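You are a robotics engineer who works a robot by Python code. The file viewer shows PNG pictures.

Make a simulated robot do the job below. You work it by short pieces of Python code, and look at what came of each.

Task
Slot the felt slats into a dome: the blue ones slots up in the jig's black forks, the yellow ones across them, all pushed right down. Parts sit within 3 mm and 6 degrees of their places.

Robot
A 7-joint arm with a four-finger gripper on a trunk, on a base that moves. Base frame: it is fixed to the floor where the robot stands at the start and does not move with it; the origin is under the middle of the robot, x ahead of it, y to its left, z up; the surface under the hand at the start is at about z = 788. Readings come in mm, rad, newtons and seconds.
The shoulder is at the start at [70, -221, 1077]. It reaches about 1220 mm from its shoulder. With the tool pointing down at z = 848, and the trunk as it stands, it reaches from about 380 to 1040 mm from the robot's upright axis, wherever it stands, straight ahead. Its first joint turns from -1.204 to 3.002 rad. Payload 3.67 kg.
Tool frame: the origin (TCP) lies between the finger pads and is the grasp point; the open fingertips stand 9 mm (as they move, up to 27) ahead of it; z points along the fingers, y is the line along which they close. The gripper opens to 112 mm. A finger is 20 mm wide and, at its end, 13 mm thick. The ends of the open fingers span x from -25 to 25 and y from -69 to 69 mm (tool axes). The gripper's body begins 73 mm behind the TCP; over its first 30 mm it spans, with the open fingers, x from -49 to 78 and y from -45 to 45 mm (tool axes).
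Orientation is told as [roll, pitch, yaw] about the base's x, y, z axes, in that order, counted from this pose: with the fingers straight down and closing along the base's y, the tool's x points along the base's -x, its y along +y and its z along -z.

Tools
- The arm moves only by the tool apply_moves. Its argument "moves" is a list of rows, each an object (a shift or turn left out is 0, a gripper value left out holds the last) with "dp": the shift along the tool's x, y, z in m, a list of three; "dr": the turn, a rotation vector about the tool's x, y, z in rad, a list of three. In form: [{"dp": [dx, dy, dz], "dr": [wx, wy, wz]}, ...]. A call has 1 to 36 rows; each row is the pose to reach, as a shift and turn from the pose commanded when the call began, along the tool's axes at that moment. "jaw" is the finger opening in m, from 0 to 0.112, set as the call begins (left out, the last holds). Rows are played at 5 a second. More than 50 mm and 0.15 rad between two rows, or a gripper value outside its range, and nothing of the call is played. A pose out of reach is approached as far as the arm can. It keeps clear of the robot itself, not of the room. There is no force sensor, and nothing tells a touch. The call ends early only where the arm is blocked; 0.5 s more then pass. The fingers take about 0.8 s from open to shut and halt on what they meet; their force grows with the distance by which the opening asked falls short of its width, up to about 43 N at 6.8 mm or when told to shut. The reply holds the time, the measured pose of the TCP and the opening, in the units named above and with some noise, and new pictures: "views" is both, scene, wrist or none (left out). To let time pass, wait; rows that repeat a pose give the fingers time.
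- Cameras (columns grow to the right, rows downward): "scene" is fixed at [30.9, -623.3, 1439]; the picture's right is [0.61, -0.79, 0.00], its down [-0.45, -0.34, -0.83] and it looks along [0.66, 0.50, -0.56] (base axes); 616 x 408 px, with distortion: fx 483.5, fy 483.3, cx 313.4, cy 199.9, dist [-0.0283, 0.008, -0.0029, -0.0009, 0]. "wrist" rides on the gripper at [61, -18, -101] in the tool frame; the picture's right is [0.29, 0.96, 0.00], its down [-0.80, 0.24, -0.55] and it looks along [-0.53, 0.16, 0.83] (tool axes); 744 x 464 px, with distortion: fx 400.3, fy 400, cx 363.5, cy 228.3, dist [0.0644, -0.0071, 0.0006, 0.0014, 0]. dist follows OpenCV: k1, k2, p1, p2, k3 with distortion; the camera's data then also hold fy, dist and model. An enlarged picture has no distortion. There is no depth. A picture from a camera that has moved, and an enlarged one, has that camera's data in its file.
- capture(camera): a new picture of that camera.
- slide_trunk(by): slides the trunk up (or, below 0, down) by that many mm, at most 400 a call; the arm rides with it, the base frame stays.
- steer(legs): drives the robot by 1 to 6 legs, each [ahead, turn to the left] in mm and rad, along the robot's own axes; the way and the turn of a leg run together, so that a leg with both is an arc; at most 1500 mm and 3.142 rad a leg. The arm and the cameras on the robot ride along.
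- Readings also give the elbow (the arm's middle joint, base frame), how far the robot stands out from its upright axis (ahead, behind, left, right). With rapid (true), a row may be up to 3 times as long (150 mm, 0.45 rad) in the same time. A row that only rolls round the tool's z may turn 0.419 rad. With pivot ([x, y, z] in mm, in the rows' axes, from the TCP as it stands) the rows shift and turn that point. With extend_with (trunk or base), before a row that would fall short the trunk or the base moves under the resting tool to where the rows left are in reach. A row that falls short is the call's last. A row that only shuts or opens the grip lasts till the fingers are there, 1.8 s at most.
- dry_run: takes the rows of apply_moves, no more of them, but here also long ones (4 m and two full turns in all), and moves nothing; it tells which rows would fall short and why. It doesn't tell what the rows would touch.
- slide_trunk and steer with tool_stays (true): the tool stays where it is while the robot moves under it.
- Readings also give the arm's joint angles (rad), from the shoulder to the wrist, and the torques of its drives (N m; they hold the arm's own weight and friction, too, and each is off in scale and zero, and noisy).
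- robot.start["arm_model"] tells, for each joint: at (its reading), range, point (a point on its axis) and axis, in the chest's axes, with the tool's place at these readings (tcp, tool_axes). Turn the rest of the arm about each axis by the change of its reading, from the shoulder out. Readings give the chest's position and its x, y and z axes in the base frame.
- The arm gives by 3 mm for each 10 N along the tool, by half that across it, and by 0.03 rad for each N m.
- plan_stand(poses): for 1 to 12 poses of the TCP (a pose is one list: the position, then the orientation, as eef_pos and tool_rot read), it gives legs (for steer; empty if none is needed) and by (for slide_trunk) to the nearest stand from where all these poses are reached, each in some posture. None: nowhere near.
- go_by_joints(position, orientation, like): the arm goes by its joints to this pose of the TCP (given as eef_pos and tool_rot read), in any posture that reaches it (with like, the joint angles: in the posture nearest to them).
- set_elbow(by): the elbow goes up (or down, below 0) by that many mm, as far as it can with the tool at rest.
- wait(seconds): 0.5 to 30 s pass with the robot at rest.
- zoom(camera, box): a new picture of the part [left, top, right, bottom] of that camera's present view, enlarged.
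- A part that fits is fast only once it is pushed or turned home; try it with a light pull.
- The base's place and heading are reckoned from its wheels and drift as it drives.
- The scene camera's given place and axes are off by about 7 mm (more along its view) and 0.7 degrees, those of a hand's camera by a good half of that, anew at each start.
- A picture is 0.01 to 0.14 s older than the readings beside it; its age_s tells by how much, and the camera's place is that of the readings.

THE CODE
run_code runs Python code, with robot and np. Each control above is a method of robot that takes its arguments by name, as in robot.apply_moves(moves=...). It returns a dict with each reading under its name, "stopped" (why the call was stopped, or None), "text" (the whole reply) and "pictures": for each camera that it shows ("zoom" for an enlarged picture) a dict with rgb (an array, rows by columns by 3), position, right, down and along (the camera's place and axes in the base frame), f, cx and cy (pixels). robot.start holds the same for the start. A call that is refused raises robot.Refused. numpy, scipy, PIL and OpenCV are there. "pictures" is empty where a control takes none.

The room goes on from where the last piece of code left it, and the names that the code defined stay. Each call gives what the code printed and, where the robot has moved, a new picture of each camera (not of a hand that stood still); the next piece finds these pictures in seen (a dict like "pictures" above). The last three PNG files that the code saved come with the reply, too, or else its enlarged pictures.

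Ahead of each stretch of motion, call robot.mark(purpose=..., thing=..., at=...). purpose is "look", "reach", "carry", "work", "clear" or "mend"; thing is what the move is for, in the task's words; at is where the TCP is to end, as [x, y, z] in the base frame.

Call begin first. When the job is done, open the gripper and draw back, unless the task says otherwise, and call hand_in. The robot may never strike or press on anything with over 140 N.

Request:
begin()

```text
The code runs in /workdir/runs/start0.
t: 0.0
eef_pos: [610.2, -176.8, 1021.6]
tool_rot: [0.0, 0.0, 0.0]
grip_width: 112.2
joint angles: [2.831, 0.131, 0.185, 2.087, -0.257, -0.784, 0.321]
joint torques: [29.3, 0.21, 3.55, -13.53, 0.05, -0.5, 0.01]
elbow: [264.2, -280.9, 1557.3]
trunk travel left (down, up): [-525.0, 315.0]
robot x, y, heading: [-0.9, -2.2, 0.004]
stands out: [677.0, 280.0, 300.0, 354.0]
chest position: [0.2, -0.4, 1078.8]
chest axes: [[1.0, 0.0, -0.0001], [0.0, 1.0, 0.0003], [0.0001, -0.0003, 1.0]]
at 0 s; pictures: scene, wrist
```

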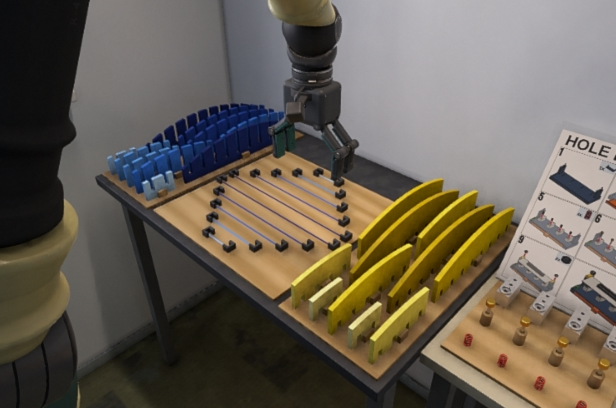

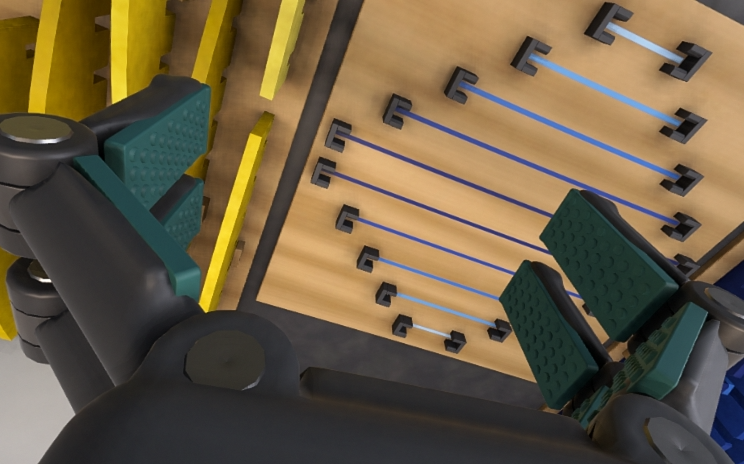

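```python
import json, cv2
from PIL import Image
s=robot.start
for k,v in s.items():
    if k!='pictures': print(k, v)
for c,p in s['pictures'].items():
    print(c,{k:(v if k!='rgb' else v.shape) for k,v in p.items()})
z1=robot.zoom(camera='scene', box=[95,85,305,225])
z2=robot.zoom(camera='scene', box=[180,150,380,283])
z3=robot.zoom(camera='scene', box=[270,170,540,380])
for i,z in enumerate([z1,z2,z3]):
    p=z['pictures']['zoom']
    print({k:(v if k!='rgb' else v.shape) for k,v in p.items()})
    Image.fromarray(p['rgb']).save(f'z{i}.png')
```

```text
stopped None
text t: 0.0
eef_pos: [610.2, -176.8, 1021.6]
tool_rot: [0.0, 0.0, 0.0]
grip_width: 112.2
joint angles: [2.831, 0.131, 0.185, 2.087, -0.257, -0.784, 0.321]
joint torques: [29.3, 0.21, 3.55, -13.53, 0.05, -0.5, 0.01]
elbow: [264.2, -280.9, 1557.3]
trunk travel left (down, up): [-525.0, 315.0]
robot x, y, heading: [-0.9, -2.2, 0.004]
stands out: [677.0, 280.0, 300.0, 354.0]
chest position: [0.2, -0.4, 1078.8]
chest axes: [[1.0, 0.0, -0.0001], [0.0, 1.0, 0.0003], [0.0001, -0.0003, 1.0]]
t 0.0
eef_pos [610.2, -176.8, 1021.6]
tool_rot [0.0, 0.0, 0.0]
grip_width 112.2
joint angles [2.831, 0.131, 0.185, 2.087, -0.257, -0.784, 0.321]
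joint torques [29.3, 0.21, 3.55, -13.53, 0.05, -0.5, 0.01]
elbow [264.2, -280.9, 1557.3]
trunk travel left (down, up) [-525.0, 315.0]
robot x, y, heading [-0.9, -2.2, 0.004]
stands out [677.0, 280.0, 300.0, 354.0]
chest position [0.2, -0.4, 1078.8]
chest axes [[1.0, 0.0, -0.0001], [0.0, 1.0, 0.0003], [0.0001, -0.0003, 1.0]]
arm_model {'at': [2.83075, 0.1316, 0.18413, 2.08829, -0.25604, -0.78348, 0.32044], 'range': [[-1.15192, 2.96706], [-0.40143, 2.56563], [-2.56563, 2.56563], [0.03491, 2.51327], [-2.86234, 2.86234], [-2.00713, 2.00713], [-3.00197, 3.00197]], 'point': [[69.8, -135.9, 0.1], [69.8, -221.2, 0.2], [117.1, -241.6, 147.4], [261.9, -282.6, 480.9], [391.5, -249.3, 397.0], [610.2, -176.7, 165.9], [610.2, -176.7, 110.9]], 'axis': [[0.0, -1.0, 0.0003], [0.9521, -0.0001, -0.3057], [0.303, -0.1309, 0.9439], [-0.135, 0.9746, 0.1785], [0.67, 0.2225, -0.7083], [0.3155, -0.9489, 0.0003], [0.0003, -0.0002, -1.0]], 'slides': [False, False, False, False, False, False, False], 'tcp': [610.3, -176.7, -55.6], 'tool_axes': [[-1.0, -0.0005, -0.0003], [-0.0005, 1.0, -0.0002], [0.0003, -0.0002, -1.0]]}
scene {'position': array([  30.9, -623.3, 1439. ]), 'right': array([ 0.6083, -0.7937,  0.    ]), 'down': array([-0.4476, -0.343 , -0.8258]), 'along': array([ 0.6555,  0.5023, -0.5639]), 'f': 483.5, 'cx': 313.4, 'cy': 199.9, 'fy': 483.3, 'dist': array([-0.0283,  0.008 , -0.0029, -0.0009,  0.    ]), 'model': 'radial', 'age_s': 0.036, 'rgb': (408, 616, 3)}
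wrist {'position': array([ 550.1, -196.7, 1122.3]), 'right': array([-2.884e-01,  9.576e-01,  3.000e-04]), 'down': array([0.7967, 0.2398, 0.5547]), 'along': array([ 0.5311,  0.1602, -0.832 ]), 'f': 400.3, 'cx': 363.5, 'cy': 228.3, 'fy': 400.0, 'dist': array([ 0.0644, -0.0071,  0.0006,  0.0014,  0.    ]), 'model': 'radial', 'age_s': 0.025, 'rgb': (464, 744, 3)}
{'position': array([  30.9, -623.3, 1439. ]), 'right': array([ 0.6083, -0.7937,  0.    ]), 'down': array([-0.4476, -0.343 , -0.8258]), 'along': array([ 0.6555,  0.5023, -0.5639]), 'f': 1411.1, 'cx': 640.3, 'cy': 336.0, 'age_s': 0.036, 'rgb': (411, 616, 3)}
{'position': array([  30.9, -623.3, 1439. ]), 'right': array([ 0.6083, -0.7937,  0.    ]), 'down': array([-0.4476, -0.343 , -0.8258]), 'along': array([ 0.6555,  0.5023, -0.5639]), 'f': 1484.7, 'cx': 410.8, 'cy': 153.5, 'age_s': 0.036, 'rgb': (411, 616, 3)}
{'position': array([  30.9, -623.3, 1439. ]), 'right': array([ 0.6083, -0.7937,  0.    ]), 'down': array([-0.4476, -0.343 , -0.8258]), 'along': array([ 0.6555,  0.5023, -0.5639]), 'f': 932.7, 'cx': 128.6, 'cy': 57.7, 'age_s': 0.036, 'rgb': (411, 616, 3)}
at 0 s; pictures: z0.png, z1.png, z2.png
```

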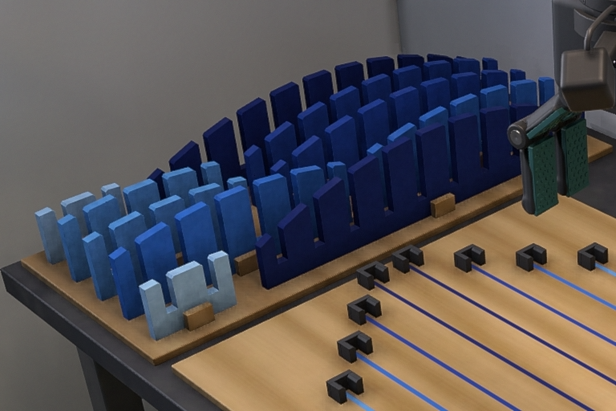

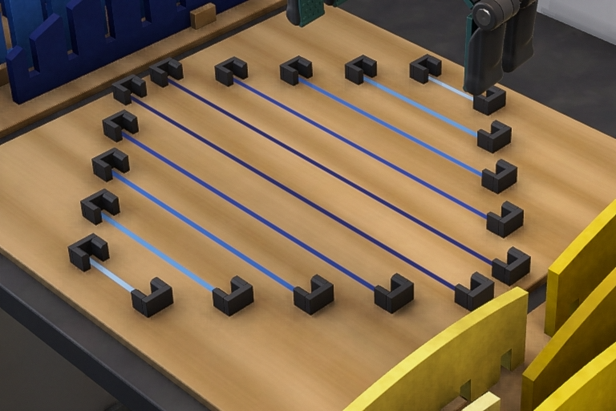

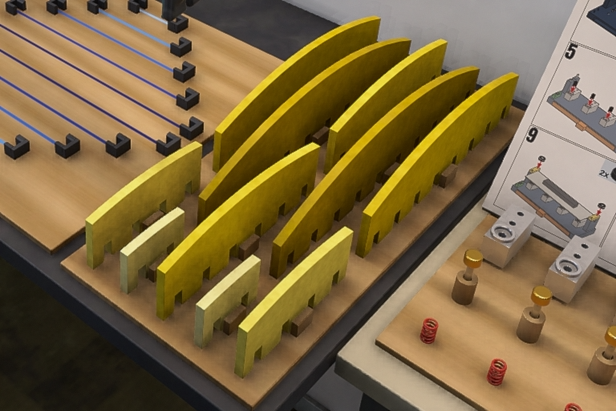

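```python
def zoom(cam, box, name=None, scale=2):
    z=robot.zoom(camera=cam, box=list(box))['pictures']['zoom']
    if name:
        im=Image.fromarray(z['rgb'])
        if scale!=1: im=im.resize((int(im.width*scale),int(im.height*scale)),Image.BICUBIC)
        im.save(name)
    return z
za=zoom('scene',[100,135,205,205],'z0.png')
zb=zoom('scene',[145,95,250,165],'z1.png')
zc=zoom('scene',[195,95,300,165],'z2.png')
```

```text
at 0 s; pictures: z0.png, z1.png, z2.png
```

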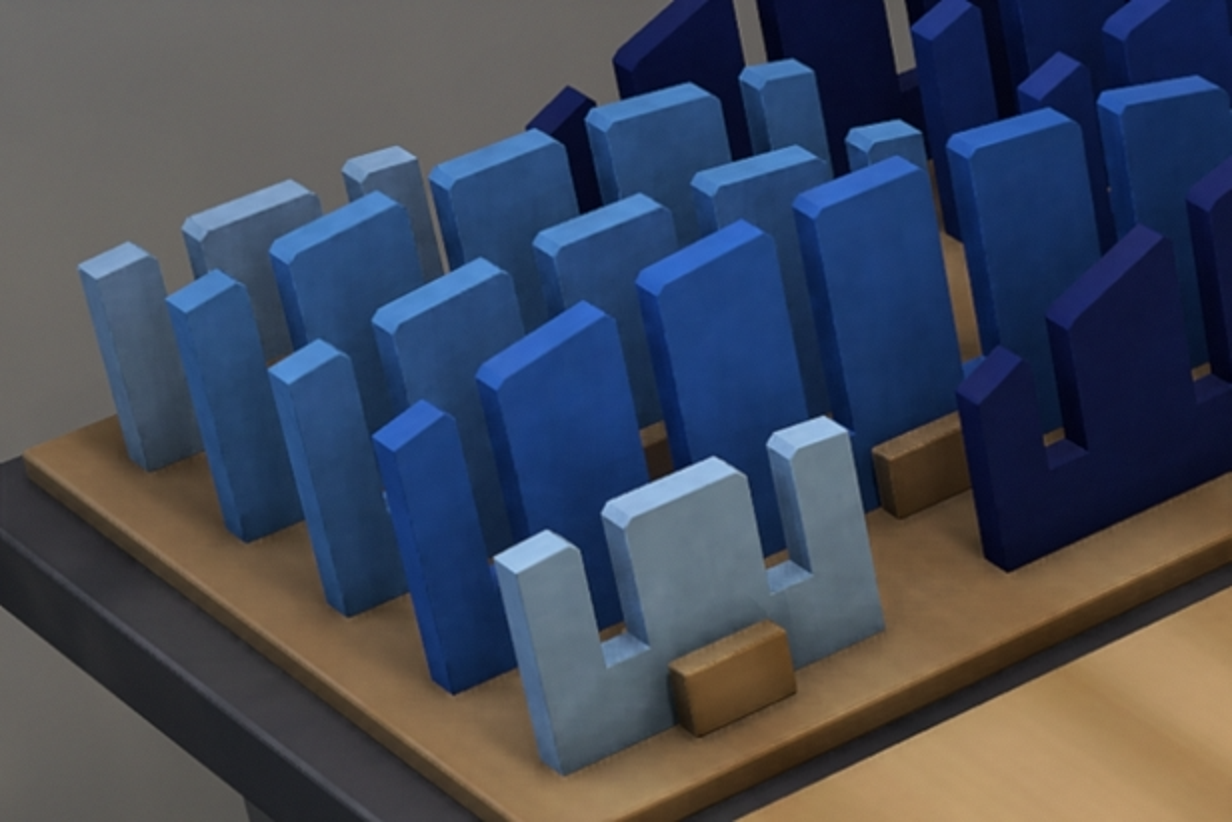

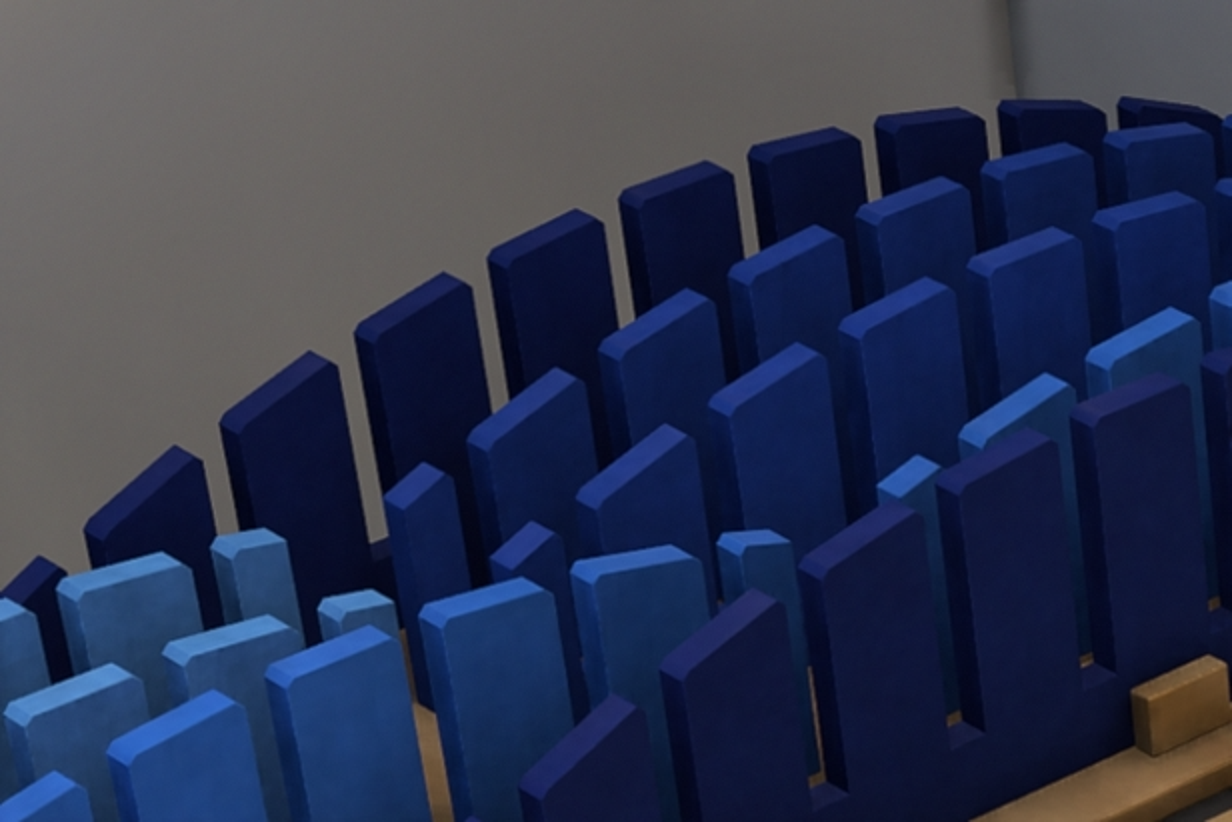

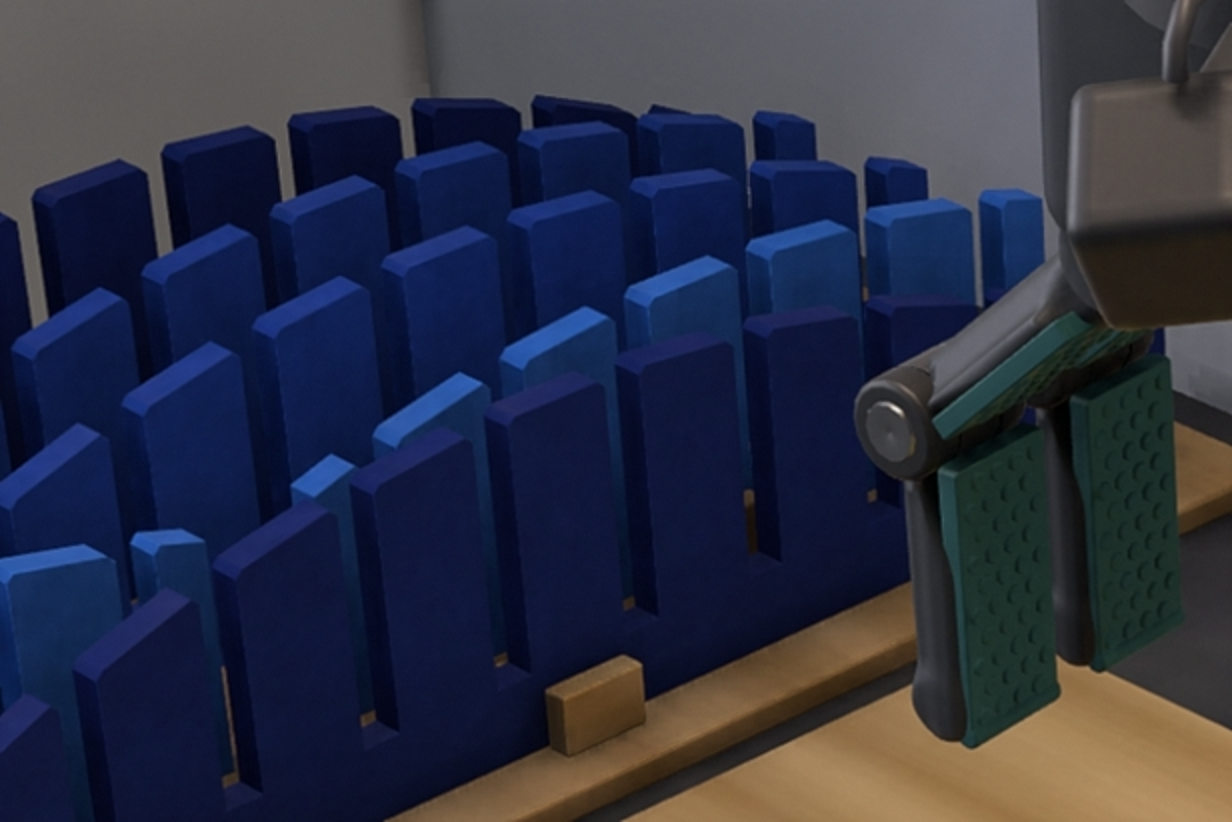

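```python
ya=zoom('scene',[275,240,440,375],'z0.png')
yb=zoom('scene',[340,170,520,300],'z1.png')
yc=zoom('scene',[330,240,480,340],'z2.png')
```

```text
at 0 s; pictures: z0.png, z1.png, z2.png
```

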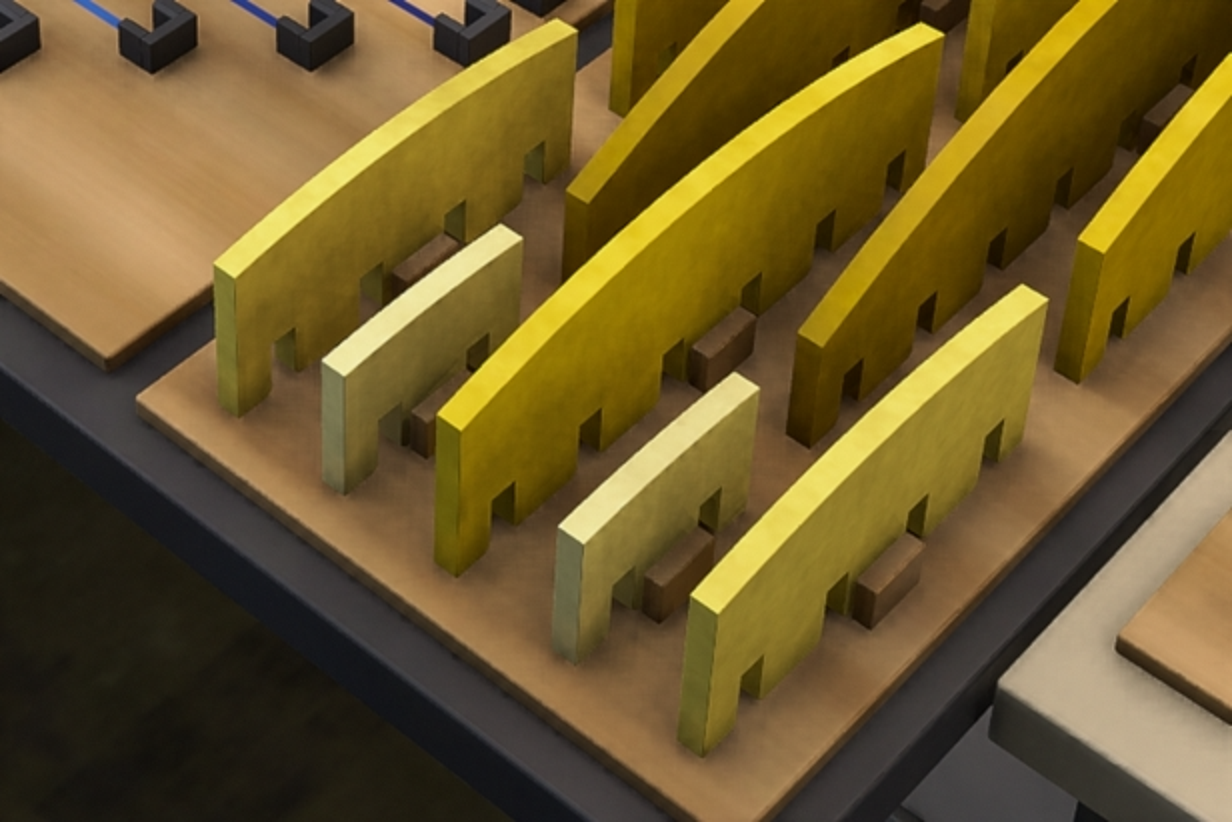

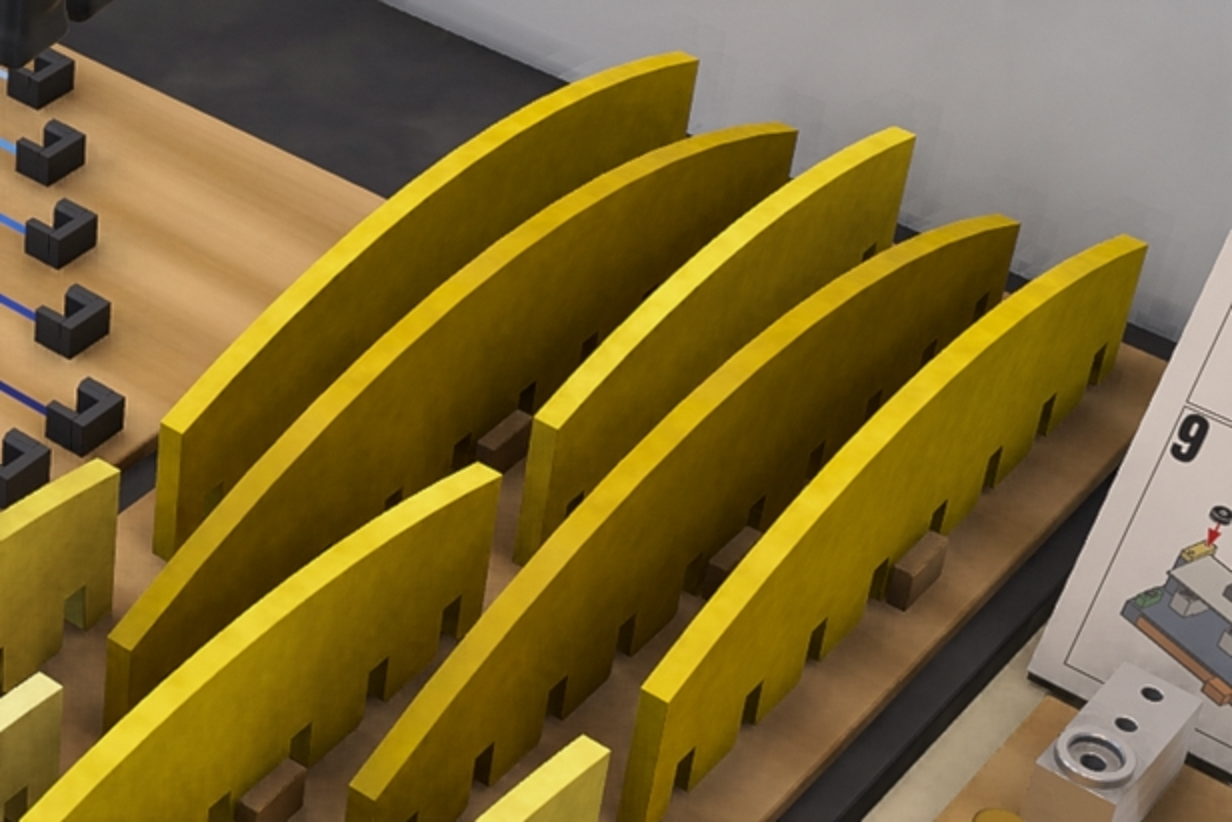

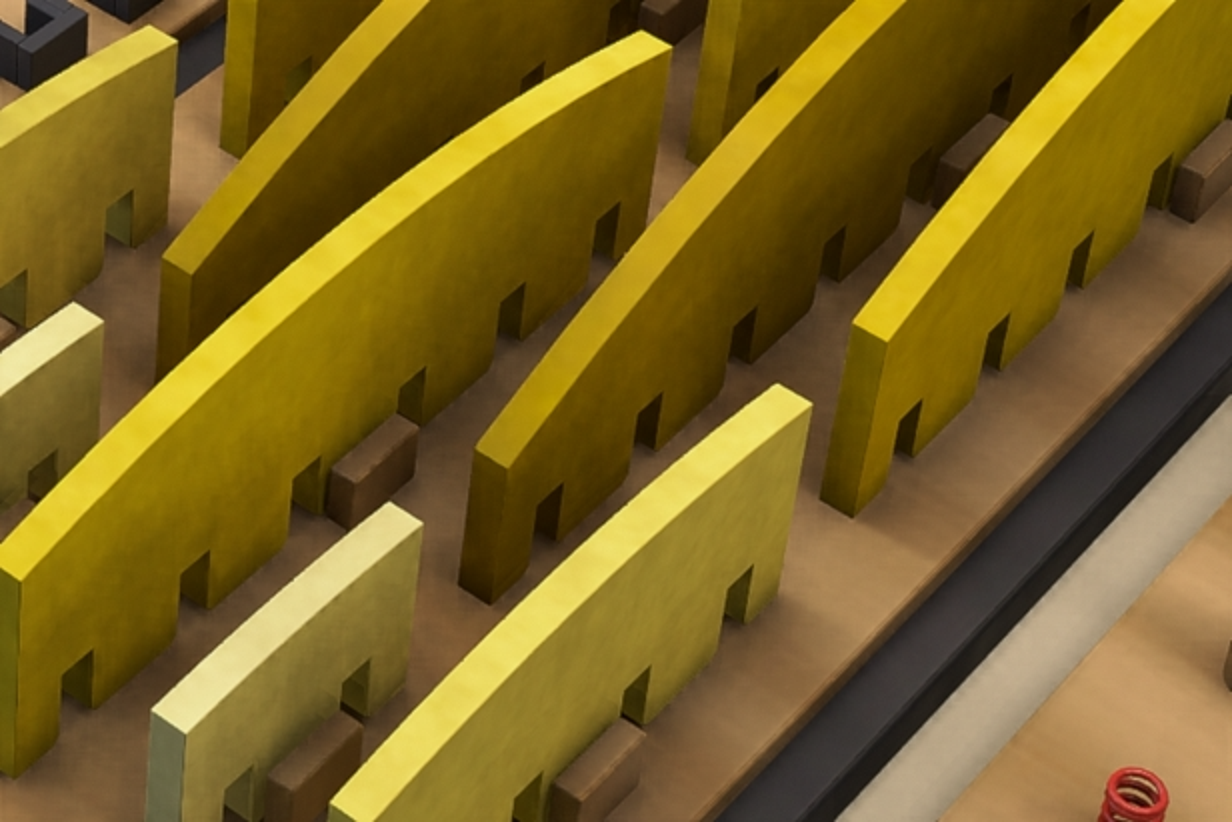

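```python
wa=zoom('wrist',[490,0,744,160],'z0.png')
wb=zoom('wrist',[290,60,530,210],'z1.png')
wc=zoom('wrist',[290,190,560,370],'z2.png')
```

```text
at 0 s; pictures: z0.png, z1.png, z2.png
```

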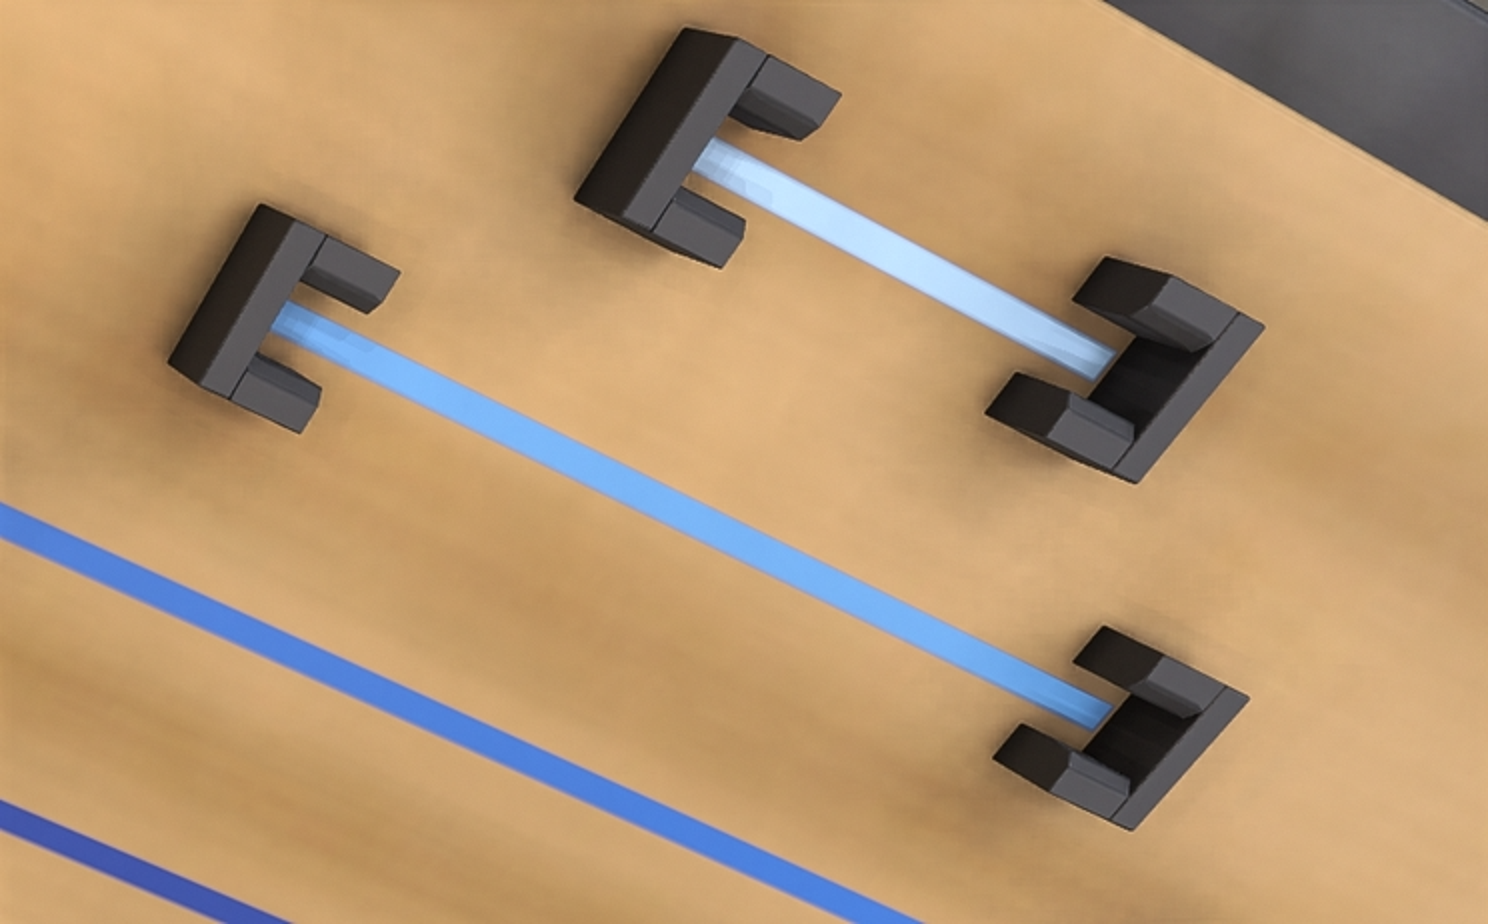

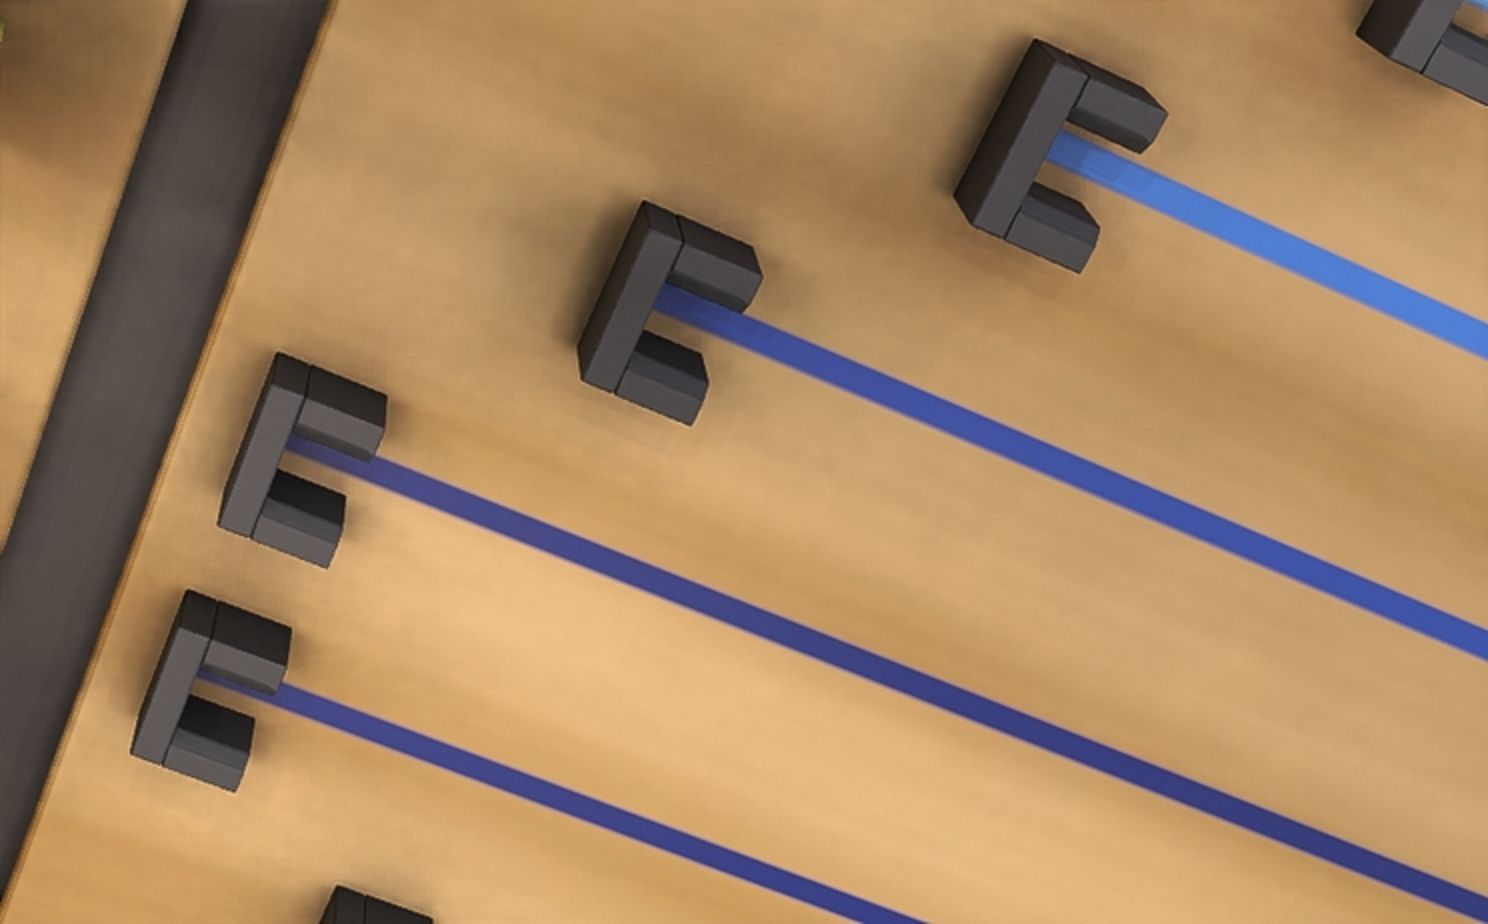

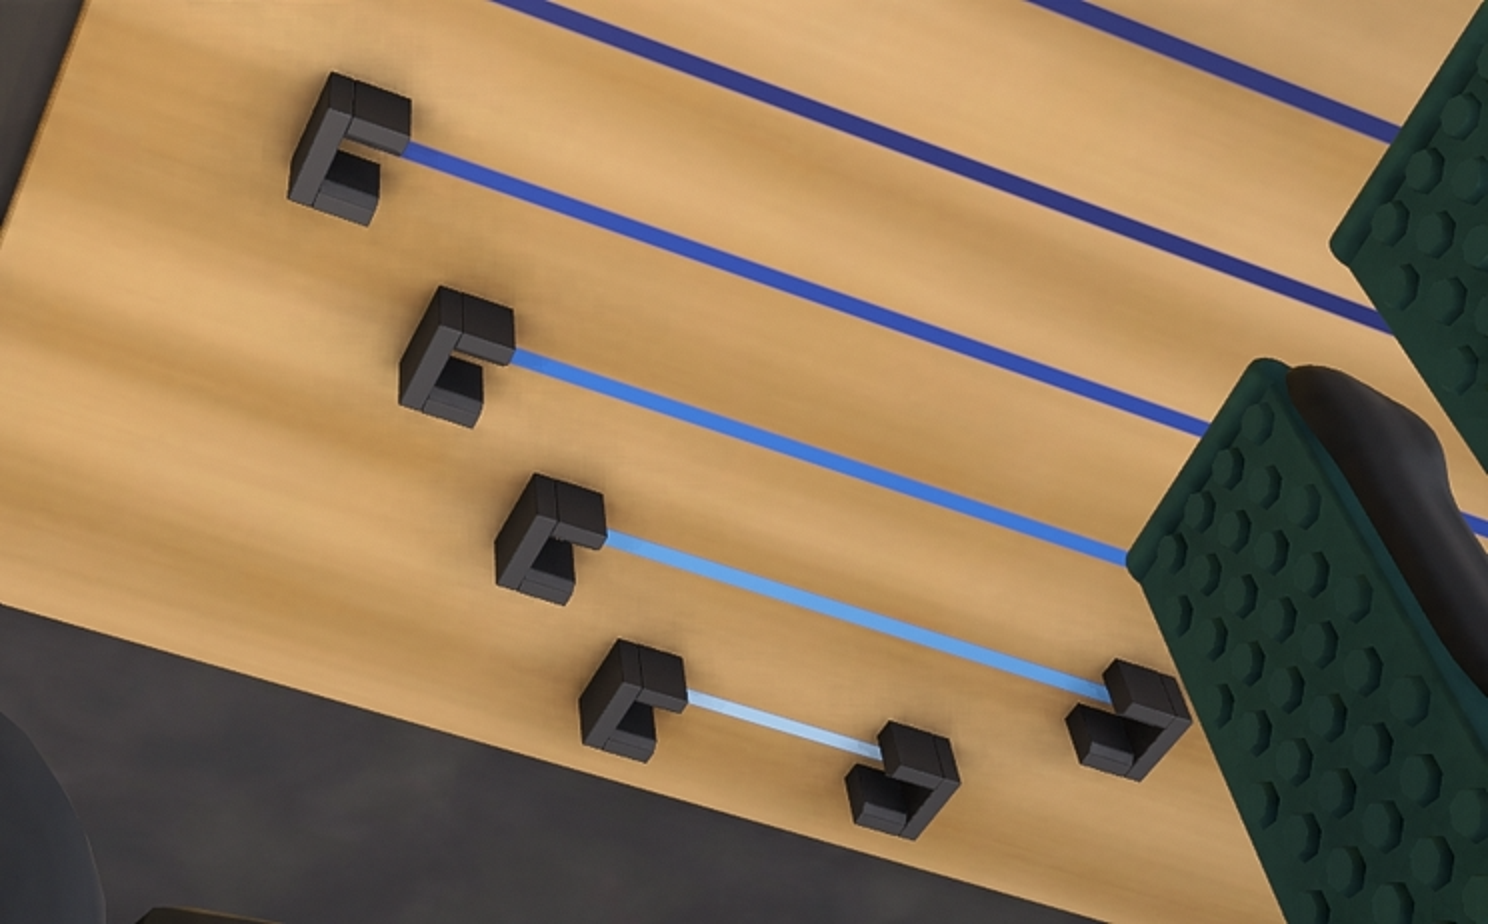

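```python
np.set_printoptions(precision=2, suppress=True, linewidth=160)
def ray(p,u,v,scale=2):
    u=(u+0.5)/scale-0.5; v=(v+0.5)/scale-0.5
    d=p['right']*(u-p['cx'])/p['f']+p['down']*(v-p['cy'])/p['f']+p['along']
    return np.array(p['position'],float), d/np.linalg.norm(d)
def onz(p,u,v,z,scale=2):
    o,d=ray(p,u,v,scale); return o+d*(z-o[2])/d[2]
def proj(p,X,scale=2):
    X=np.atleast_2d(X)-p['position']
    z=X@p['along']
    u=p['f']*(X@p['right'])/z+p['cx']; v=p['f']*(X@p['down'])/z+p['cy']
    return np.stack([(u+0.5)*scale-0.5,(v+0.5)*scale-0.5],1)
for nm,p,pts in [('wa',wa,[(705,155),(1105,365),(283,318),(1098,718),(575,198),(686,28),(1073,298),(986,411),(1106,257),(1016,373)]),
                 ('wb',wb,[(1055,145),(660,298),(290,445),(200,675),(1488,340),(1488,645),(1488,908)]),
                 ('wc',wc,[(405,150),(1205,428),(515,355),(1128,560),(608,538),(1108,692),(688,697),(880,752)]),
                 ('za',za,[(565,773),(885,630),(1008,572),(455,694),(348,616),(247,542),(148,471)]),
                 ('ya',ya,[(238,417),(342,494),(456,576),(572,663),(700,757),(808,447),(1078,382),(570,170)])]:
    print(nm)
    for uv in pts: print(uv,onz(p,*uv,788))
```

```text
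wa
(705, 155) [541.05 -13.22 788.  ]
(1105, 365) [547.65  54.09 788.  ]
(283, 318) [574.41 -55.46 788.  ]
(1098, 718) [589.07  87.14 788.  ]
(575, 198) [550.33 -26.41 788.  ]
(686, 28) [529.25 -24.2  788.  ]
(1073, 298) [541.8   44.14 788.  ]
(986, 411) [557.33  42.63 788.  ]
(1106, 257) [536.31  44.86 788.  ]
(1016, 373) [551.99  43.24 788.  ]
wb
(1055, 145) [607.57 -98.49 788.  ]
(660, 298) [ 641.29 -141.13  788.  ]
(290, 445) [ 675.55 -183.67  788.  ]
(200, 675) [ 713.35 -187.51  788.  ]
(1488, 340) [614.25 -31.43 788.  ]
(1488, 645) [654.46  -8.54 788.  ]
(1488, 908) [694.24  14.1  788.  ]
wc
(405, 150) [ 754.54 -140.92  788.  ]
(1205, 428) [772.41  39.08 788.  ]
(515, 355) [ 795.67 -105.45  788.  ]
(1128, 560) [811.09  41.18 788.  ]
(608, 538) [837.86 -70.43 788.  ]
(1108, 692) [849.9   56.09 788.  ]
(688, 697) [879.39 -36.19 788.  ]
(880, 752) [883.77  13.84 788.  ]
za
(565, 773) [543.3  265.83 788.  ]
(885, 630) [617.87 256.57 788.  ]
(1008, 572) [648.89 253.77 788.  ]
(455, 694) [547.42 308.26 788.  ]
(348, 616) [551.88 351.66 788.  ]
(247, 542) [556.35 394.47 788.  ]
(148, 471) [560.54 437.59 788.  ]
ya
(238, 417) [ 491.21 -229.02  788.  ]
(342, 494) [ 486.52 -271.79  788.  ]
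(456, 576) [ 482.36 -315.49  788.  ]
(572, 663) [ 477.39 -358.06  788.  ]
(700, 757) [ 472.78 -401.82  788.  ]
(808, 447) [ 584.42 -370.03  788.  ]
(1078, 382) [ 656.73 -421.8   788.  ]
(570, 170) [ 641.63 -247.21  788.  ]
at 0 s; pictures: none, as the robot has not moved
```

```python
for i in range(5):
    r=robot.capture(camera='wrist'); p=r['pictures']['wrist']
    print([k for k in r.keys()] if i==0 else '', p['position'],p['right'].tolist(),p['along'].tolist(),p['age_s'])
print(r['text'])
print(wa['position'],wb['position'],wc['position'])
poses=[[850,400,880,0,0,-0.1],[870,360,880,0,0,-0.1],[590,440,840,0,0,-0.1],[580,260,840,0,0,-0.1],[890,-10,830,0,0,1.47],[545,20,830,0,0,1.47],[510,-360,830,0,0,-0.1],[810,-440,870,0,0,-0.1],[850,400,1000,0,0,-0.1]]
print(robot.plan_stand(poses=poses)['text'])
from scipy.spatial.transform import Rotation as Rot
R0=np.diag([-1.,1,-1])
def Rtool(rpy): return Rot.from_euler('xyz',rpy).as_matrix()@R0
P0=np.array(s['eef_pos']); Rc=Rtool(s['tool_rot'])
for q in poses:
    dp=Rc.T@(np.array(q[:3])-P0)/1000; dr=Rot.from_matrix(Rc.T@Rtool(q[3:])).as_rotvec()
    print(q, robot.dry_run(moves=[{'dp':dp.tolist(),'dr':dr.tolist()}])['text'])
```

```text
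['stopped', 'text', 'taken', 'pictures'] [ 550.1 -196.7 1122.3] [-0.2884, 0.9576, 0.0003] [0.5311, 0.1602, -0.832] 0.025
 [ 550.1 -196.7 1122.3] [-0.2884, 0.9576, 0.0003] [0.5311, 0.1602, -0.832] 0.025
 [ 550.1 -196.7 1122.3] [-0.2884, 0.9576, 0.0003] [0.5311, 0.1602, -0.832] 0.025
 [ 550.1 -196.7 1122.3] [-0.2884, 0.9576, 0.0003] [0.5311, 0.1602, -0.832] 0.025
 [ 550.1 -196.7 1122.3] [-0.2884, 0.9576, 0.0003] [0.5311, 0.1602, -0.832] 0.025
taken
[ 550.1 -196.7 1122.3] [ 550.1 -196.7 1122.3] [ 550.1 -196.7 1122.3]
legs: [[0.0, 0.983], [270.4, 0.0], [0.0, -0.983]]
by: 200.0
[850, 400, 880, 0, 0, -0.1] would fall short: row 1 (row 1: joint 2 at its end (1 is at the shoulder); short by 18.0 mm and 0.0 rad; no clear posture reaches the last pose from here; it does with the base 100.0 mm ahead and 0.0 to the left; it does with the tool turned by [0.524, -0.052, 0.0] rad about the base axes; with extend_with the robot looks for a place from which the rows are in reach)
[870, 360, 880, 0, 0, -0.1] every row is in reach
[590, 440, 840, 0, 0, -0.1] every row is in reach
[580, 260, 840, 0, 0, -0.1] every row is in reach
[890, -10, 830, 0, 0, 1.47] every row is in reach
[545, 20, 830, 0, 0, 1.47] every row is in reach
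[510, -360, 830, 0, 0, -0.1] every row is in reach
[810, -440, 870, 0, 0, -0.1] every row is in reach
[850, 400, 1000, 0, 0, -0.1] would fall short: row 1 (row 1: joint 2 at its end (1 is at the shoulder); short by 23.0 mm and 0.0 rad; no clear posture reaches the last pose from here; it does with the base 100.0 mm ahead and 0.0 to the left and the trunk moved by 150.0; it does with the tool turned by [0.524, -0.052, 0.0] rad about the base axes; with extend_with the robot looks for a place from which the rows are in reach)
at 0 s; pictures: scene, wrist
```

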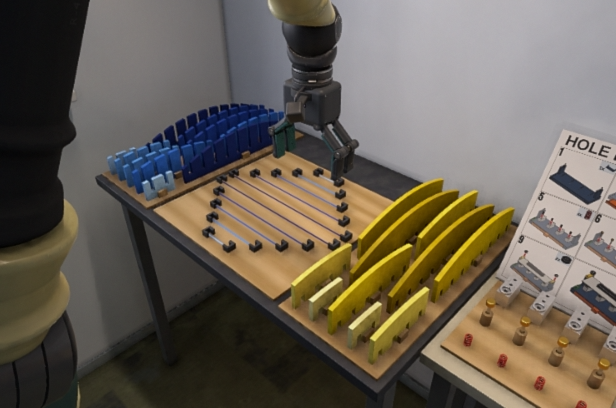

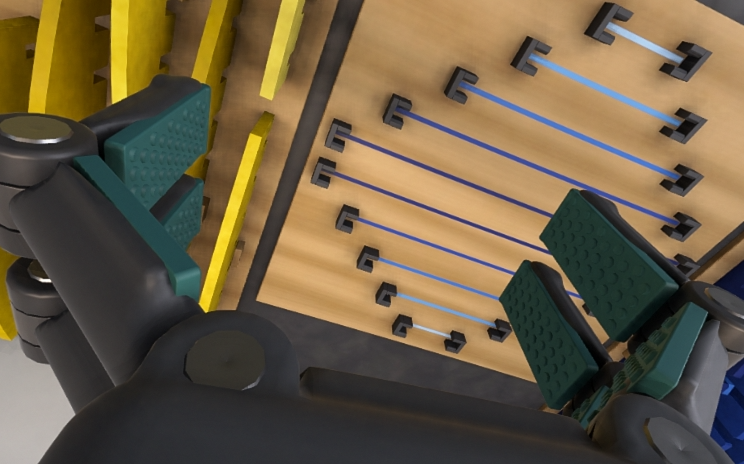

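```python
import time, os
print(os.cpu_count())
t0=time.time()
sj1=zoom('scene',[195,190,300,260],'z0.png')
sj2=zoom('scene',[260,190,365,260],'z1.png')
sj3=zoom('scene',[210,155,355,215],'z2.png')
print(time.time()-t0)
```

```text
2
5.011602163314819
at 0 s; pictures: z0.png, z1.png, z2.png
```

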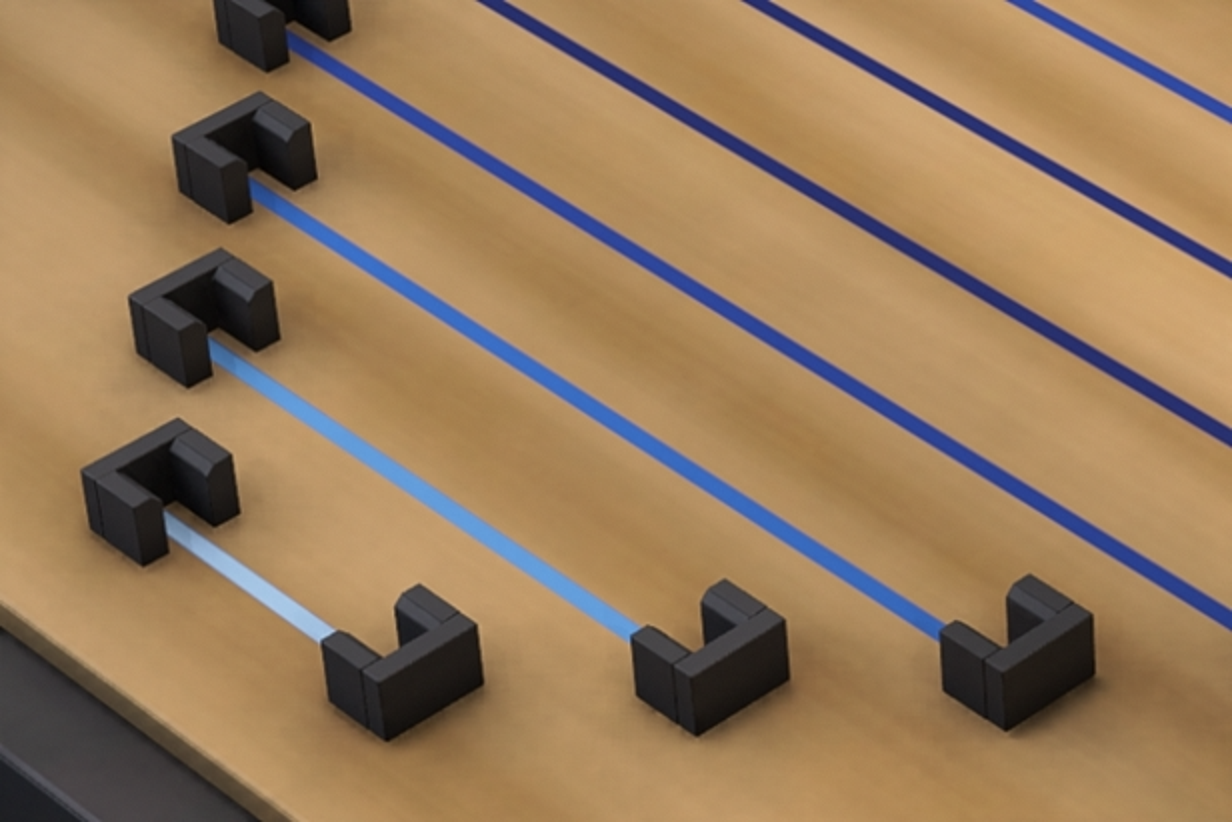

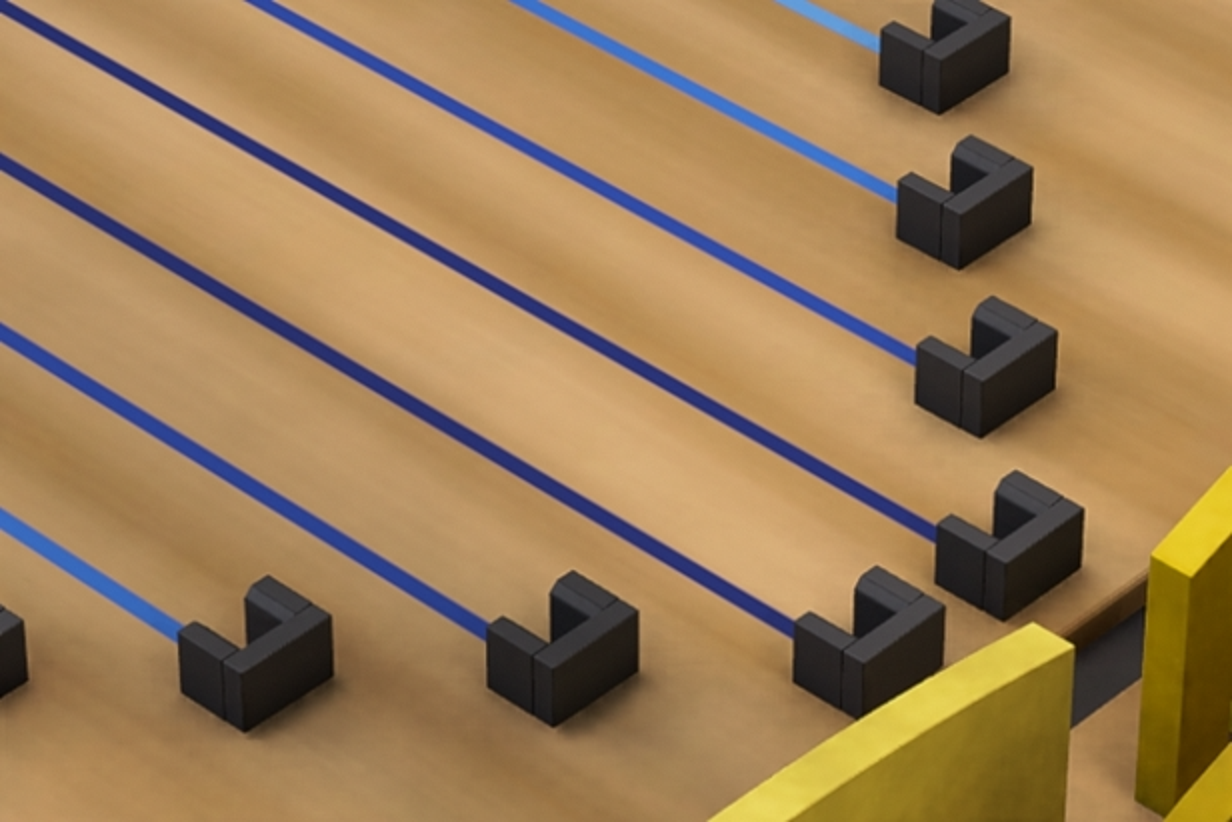

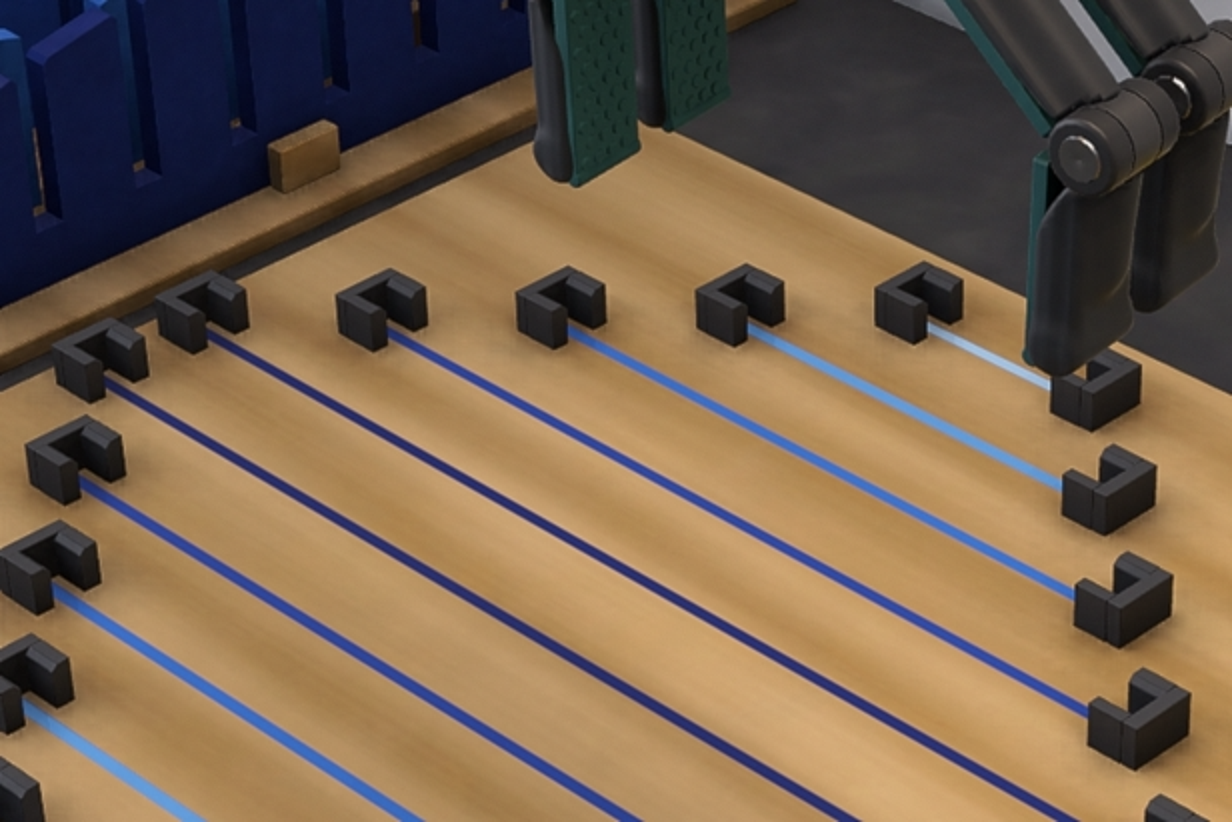

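```python
from scipy.optimize import least_squares
def rv(w): return Rot.from_rotvec(w).as_matrix()
def camM(p): 
    M=np.stack([p['right'],p['down'],p['along']],1); U,_,Vt=np.linalg.svd(M); return U@Vt
def corr(p,c):
    q=dict(p); M=camM(p); q['position']=np.array(p['position'])+M@c[:3]; M2=M@rv(c[3:])
    q['right'],q['down'],q['along']=M2.T; return q
# (view, fork i, side, su, kind, uv)   kind: TO top outer, BO bottom outer, TJ top jaw end outer, BJ bottom jaw end outer, BI bottom jaw end inner
OB=[(wa,0,-1,-1,'TO',(740,38)),(wa,0,-1,1,'TO',(622,220)),(wa,0,-1,-1,'TJ',(841,94)),(wa,0,-1,1,'TJ',(722,268)),(wa,0,-1,-1,'BO',(686,28)),(wa,0,-1,1,'BO',(575,198)),
(wa,0,1,-1,'TO',(1264,326)),(wa,0,1,1,'TO',(1136,484)),(wa,0,1,-1,'TJ',(1170,274)),(wa,0,1,1,'TJ',(1047,439)),(wa,0,1,-1,'BJ',(1106,257)),(wa,0,1,-1,'BI',(1073,298)),(wa,0,1,1,'BI',(1016,373)),(wa,0,1,1,'BJ',(986,411)),
(wa,1,-1,-1,'TO',(296,220)),(wa,1,-1,1,'TO',(201,386)),(wa,1,-1,-1,'TJ',(401,272)),(wa,1,-1,1,'TJ',(301,433)),(wa,1,-1,-1,'BO',(261,204)),(wa,1,-1,1,'BO',(168,361)),
(wa,1,1,-1,'TO',(1249,698)),(wa,1,1,1,'TO',(1131,830)),(wa,1,1,-1,'BJ',(1104,626)),(wa,1,1,-1,'BI',(1074,661)),(wa,1,1,1,'BI',(1021,724)),(wa,1,1,1,'BJ',(993,757)),
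(wb,2,-1,-1,'TJ',(1167,113)),(wb,2,-1,1,'TJ',(1081,273)),(wb,3,-1,1,'TO',(582,379)),(wb,3,-1,1,'TJ',(692,425)),(wb,4,-1,1,'TO',(219,524)),(wb,4,-1,1,'TJ',(328,568)),(wb,4,-1,-1,'BO',(278,352)),(wb,5,-1,1,'TO',(132,753)),(wb,5,-1,1,'TJ',(236,792)),(wb,5,-1,-1,'BO',(187,590)),
(wc,6,-1,1,'TO',(288,198)),(wc,6,-1,1,'TJ',(368,226)),(wc,6,-1,-1,'BO',(332,72)),(wc,7,-1,1,'TJ',(474,428)),(wc,8,-1,1,'TJ',(566,605)),(wc,9,-1,1,'TJ',(647,762)),(wc,9,-1,-1,'BO',(619,639)),(wc,9,1,1,'TO',(914,840)),(wc,9,1,-1,'BJ',(889,721)),(wc,8,1,1,'TO',(1140,781)),
(sj1,0,-1,-1,'BO',(387,741)),(sj1,0,-1,1,'BO',(484,683)),(sj1,0,-1,1,'TO',(476,624)),(sj1,0,-1,-1,'TO',(378,683)),(sj1,0,1,-1,'BJ',(144,566)),(sj1,0,1,-1,'TO',(80,470)),(sj1,0,1,1,'TO',(178,418)),(sj1,0,1,1,'BJ',(241,514)),(sj1,0,1,1,'BI',(217,527)),(sj1,0,1,-1,'BI',(168,552)),
(sj1,1,-1,-1,'BO',(697,736)),(sj1,2,-1,-1,'BO',(1006,731)),(sj1,2,-1,1,'BO',(1096,674)),(sj1,1,1,-1,'BJ',(190,387)),(sj1,2,1,-1,'BJ',(230,223)),(sj1,2,1,1,'TO',(260,91)),
(sj2,2,-1,-1,'BO',(245,732)),(sj2,3,-1,-1,'BO',(553,726)),(sj2,5,-1,-1,'BO',(1003,620)),(sj2,6,-1,-1,'BO',(980,437)),(sj2,7,-1,-1,'BO',(958,269)),(sj2,8,-1,-1,'BO',(938,114)),
(sj3,4,1,-1,'BJ',(90,403)),(sj3,5,1,-1,'BJ',(193,353)),(sj3,6,1,-1,'BJ',(373,351)),(sj3,7,1,-1,'BJ',(553,349)),(sj3,8,1,-1,'BJ',(733,347)),(sj3,9,1,-1,'BJ',(912,344)),(sj3,9,-1,-1,'BO',(1090,431))]
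NS=[2,4,6,8,10,10,8,6,4,2]
def res(x):
    jx,jy,jz,jyaw,pit,eo,ej,wo,wi,h=x[:10]; cs=x[10:16]; cw=x[16:22]
    r=[]
    for p,i,sd,su,k,uv in OB:
        L=(NS[i]-1)/2*pit
        v=sd*(L+(eo if k[1]=='O' else ej)); u=(i-4.5)*pit+su*(wi if k[1]=='I' else wo); z=h if k[0]=='T' else 0
        X=rv([0,0,jyaw])@[u,v,z]+[jx,jy,jz]
        q=corr(p,cs if p['rgb'].shape[1]==616 else cw)
        r+=list((proj(q,X)[0]-uv)/1.5)
    return np.r_[r,cs[:3]/5,cs[3:]/0.008,cw[:3]/3,cw[3:]/0.005,(jz-788)/3]
x0=np.r_[714,0,788,-0.1,38,23,5,10,4.5,15,np.zeros(12)]
o=least_squares(res,x0,x_scale='jac',loss='soft_l1')
print(o.x[:10].round(3).tolist()); print(o.x[10:].round(4).tolist()); print(np.abs(o.fun).max(), o.fun.std())
print([(i//2,round(f,1)) for i,f in enumerate(o.fun) if abs(f)>1.5])
xj=o.x
```

```text
[712.576, 3.731, 786.019, -0.103, 38.354, 24.475, 8.16, 10.886, 5.248, 13.432]
[-0.053, 3.9896, 3.216, 0.0028, -0.0018, -0.0016, -0.077, 1.9051, -6.06, 0.0048, 0.0001, 0.0012]
3.1665328798341457 0.5737734968871988
[(1, np.float64(-3.2)), (9, np.float64(-1.6)), (9, np.float64(-2.5)), (79, np.float64(-2.0))]
at 0 s; pictures: none, as the robot has not moved
```

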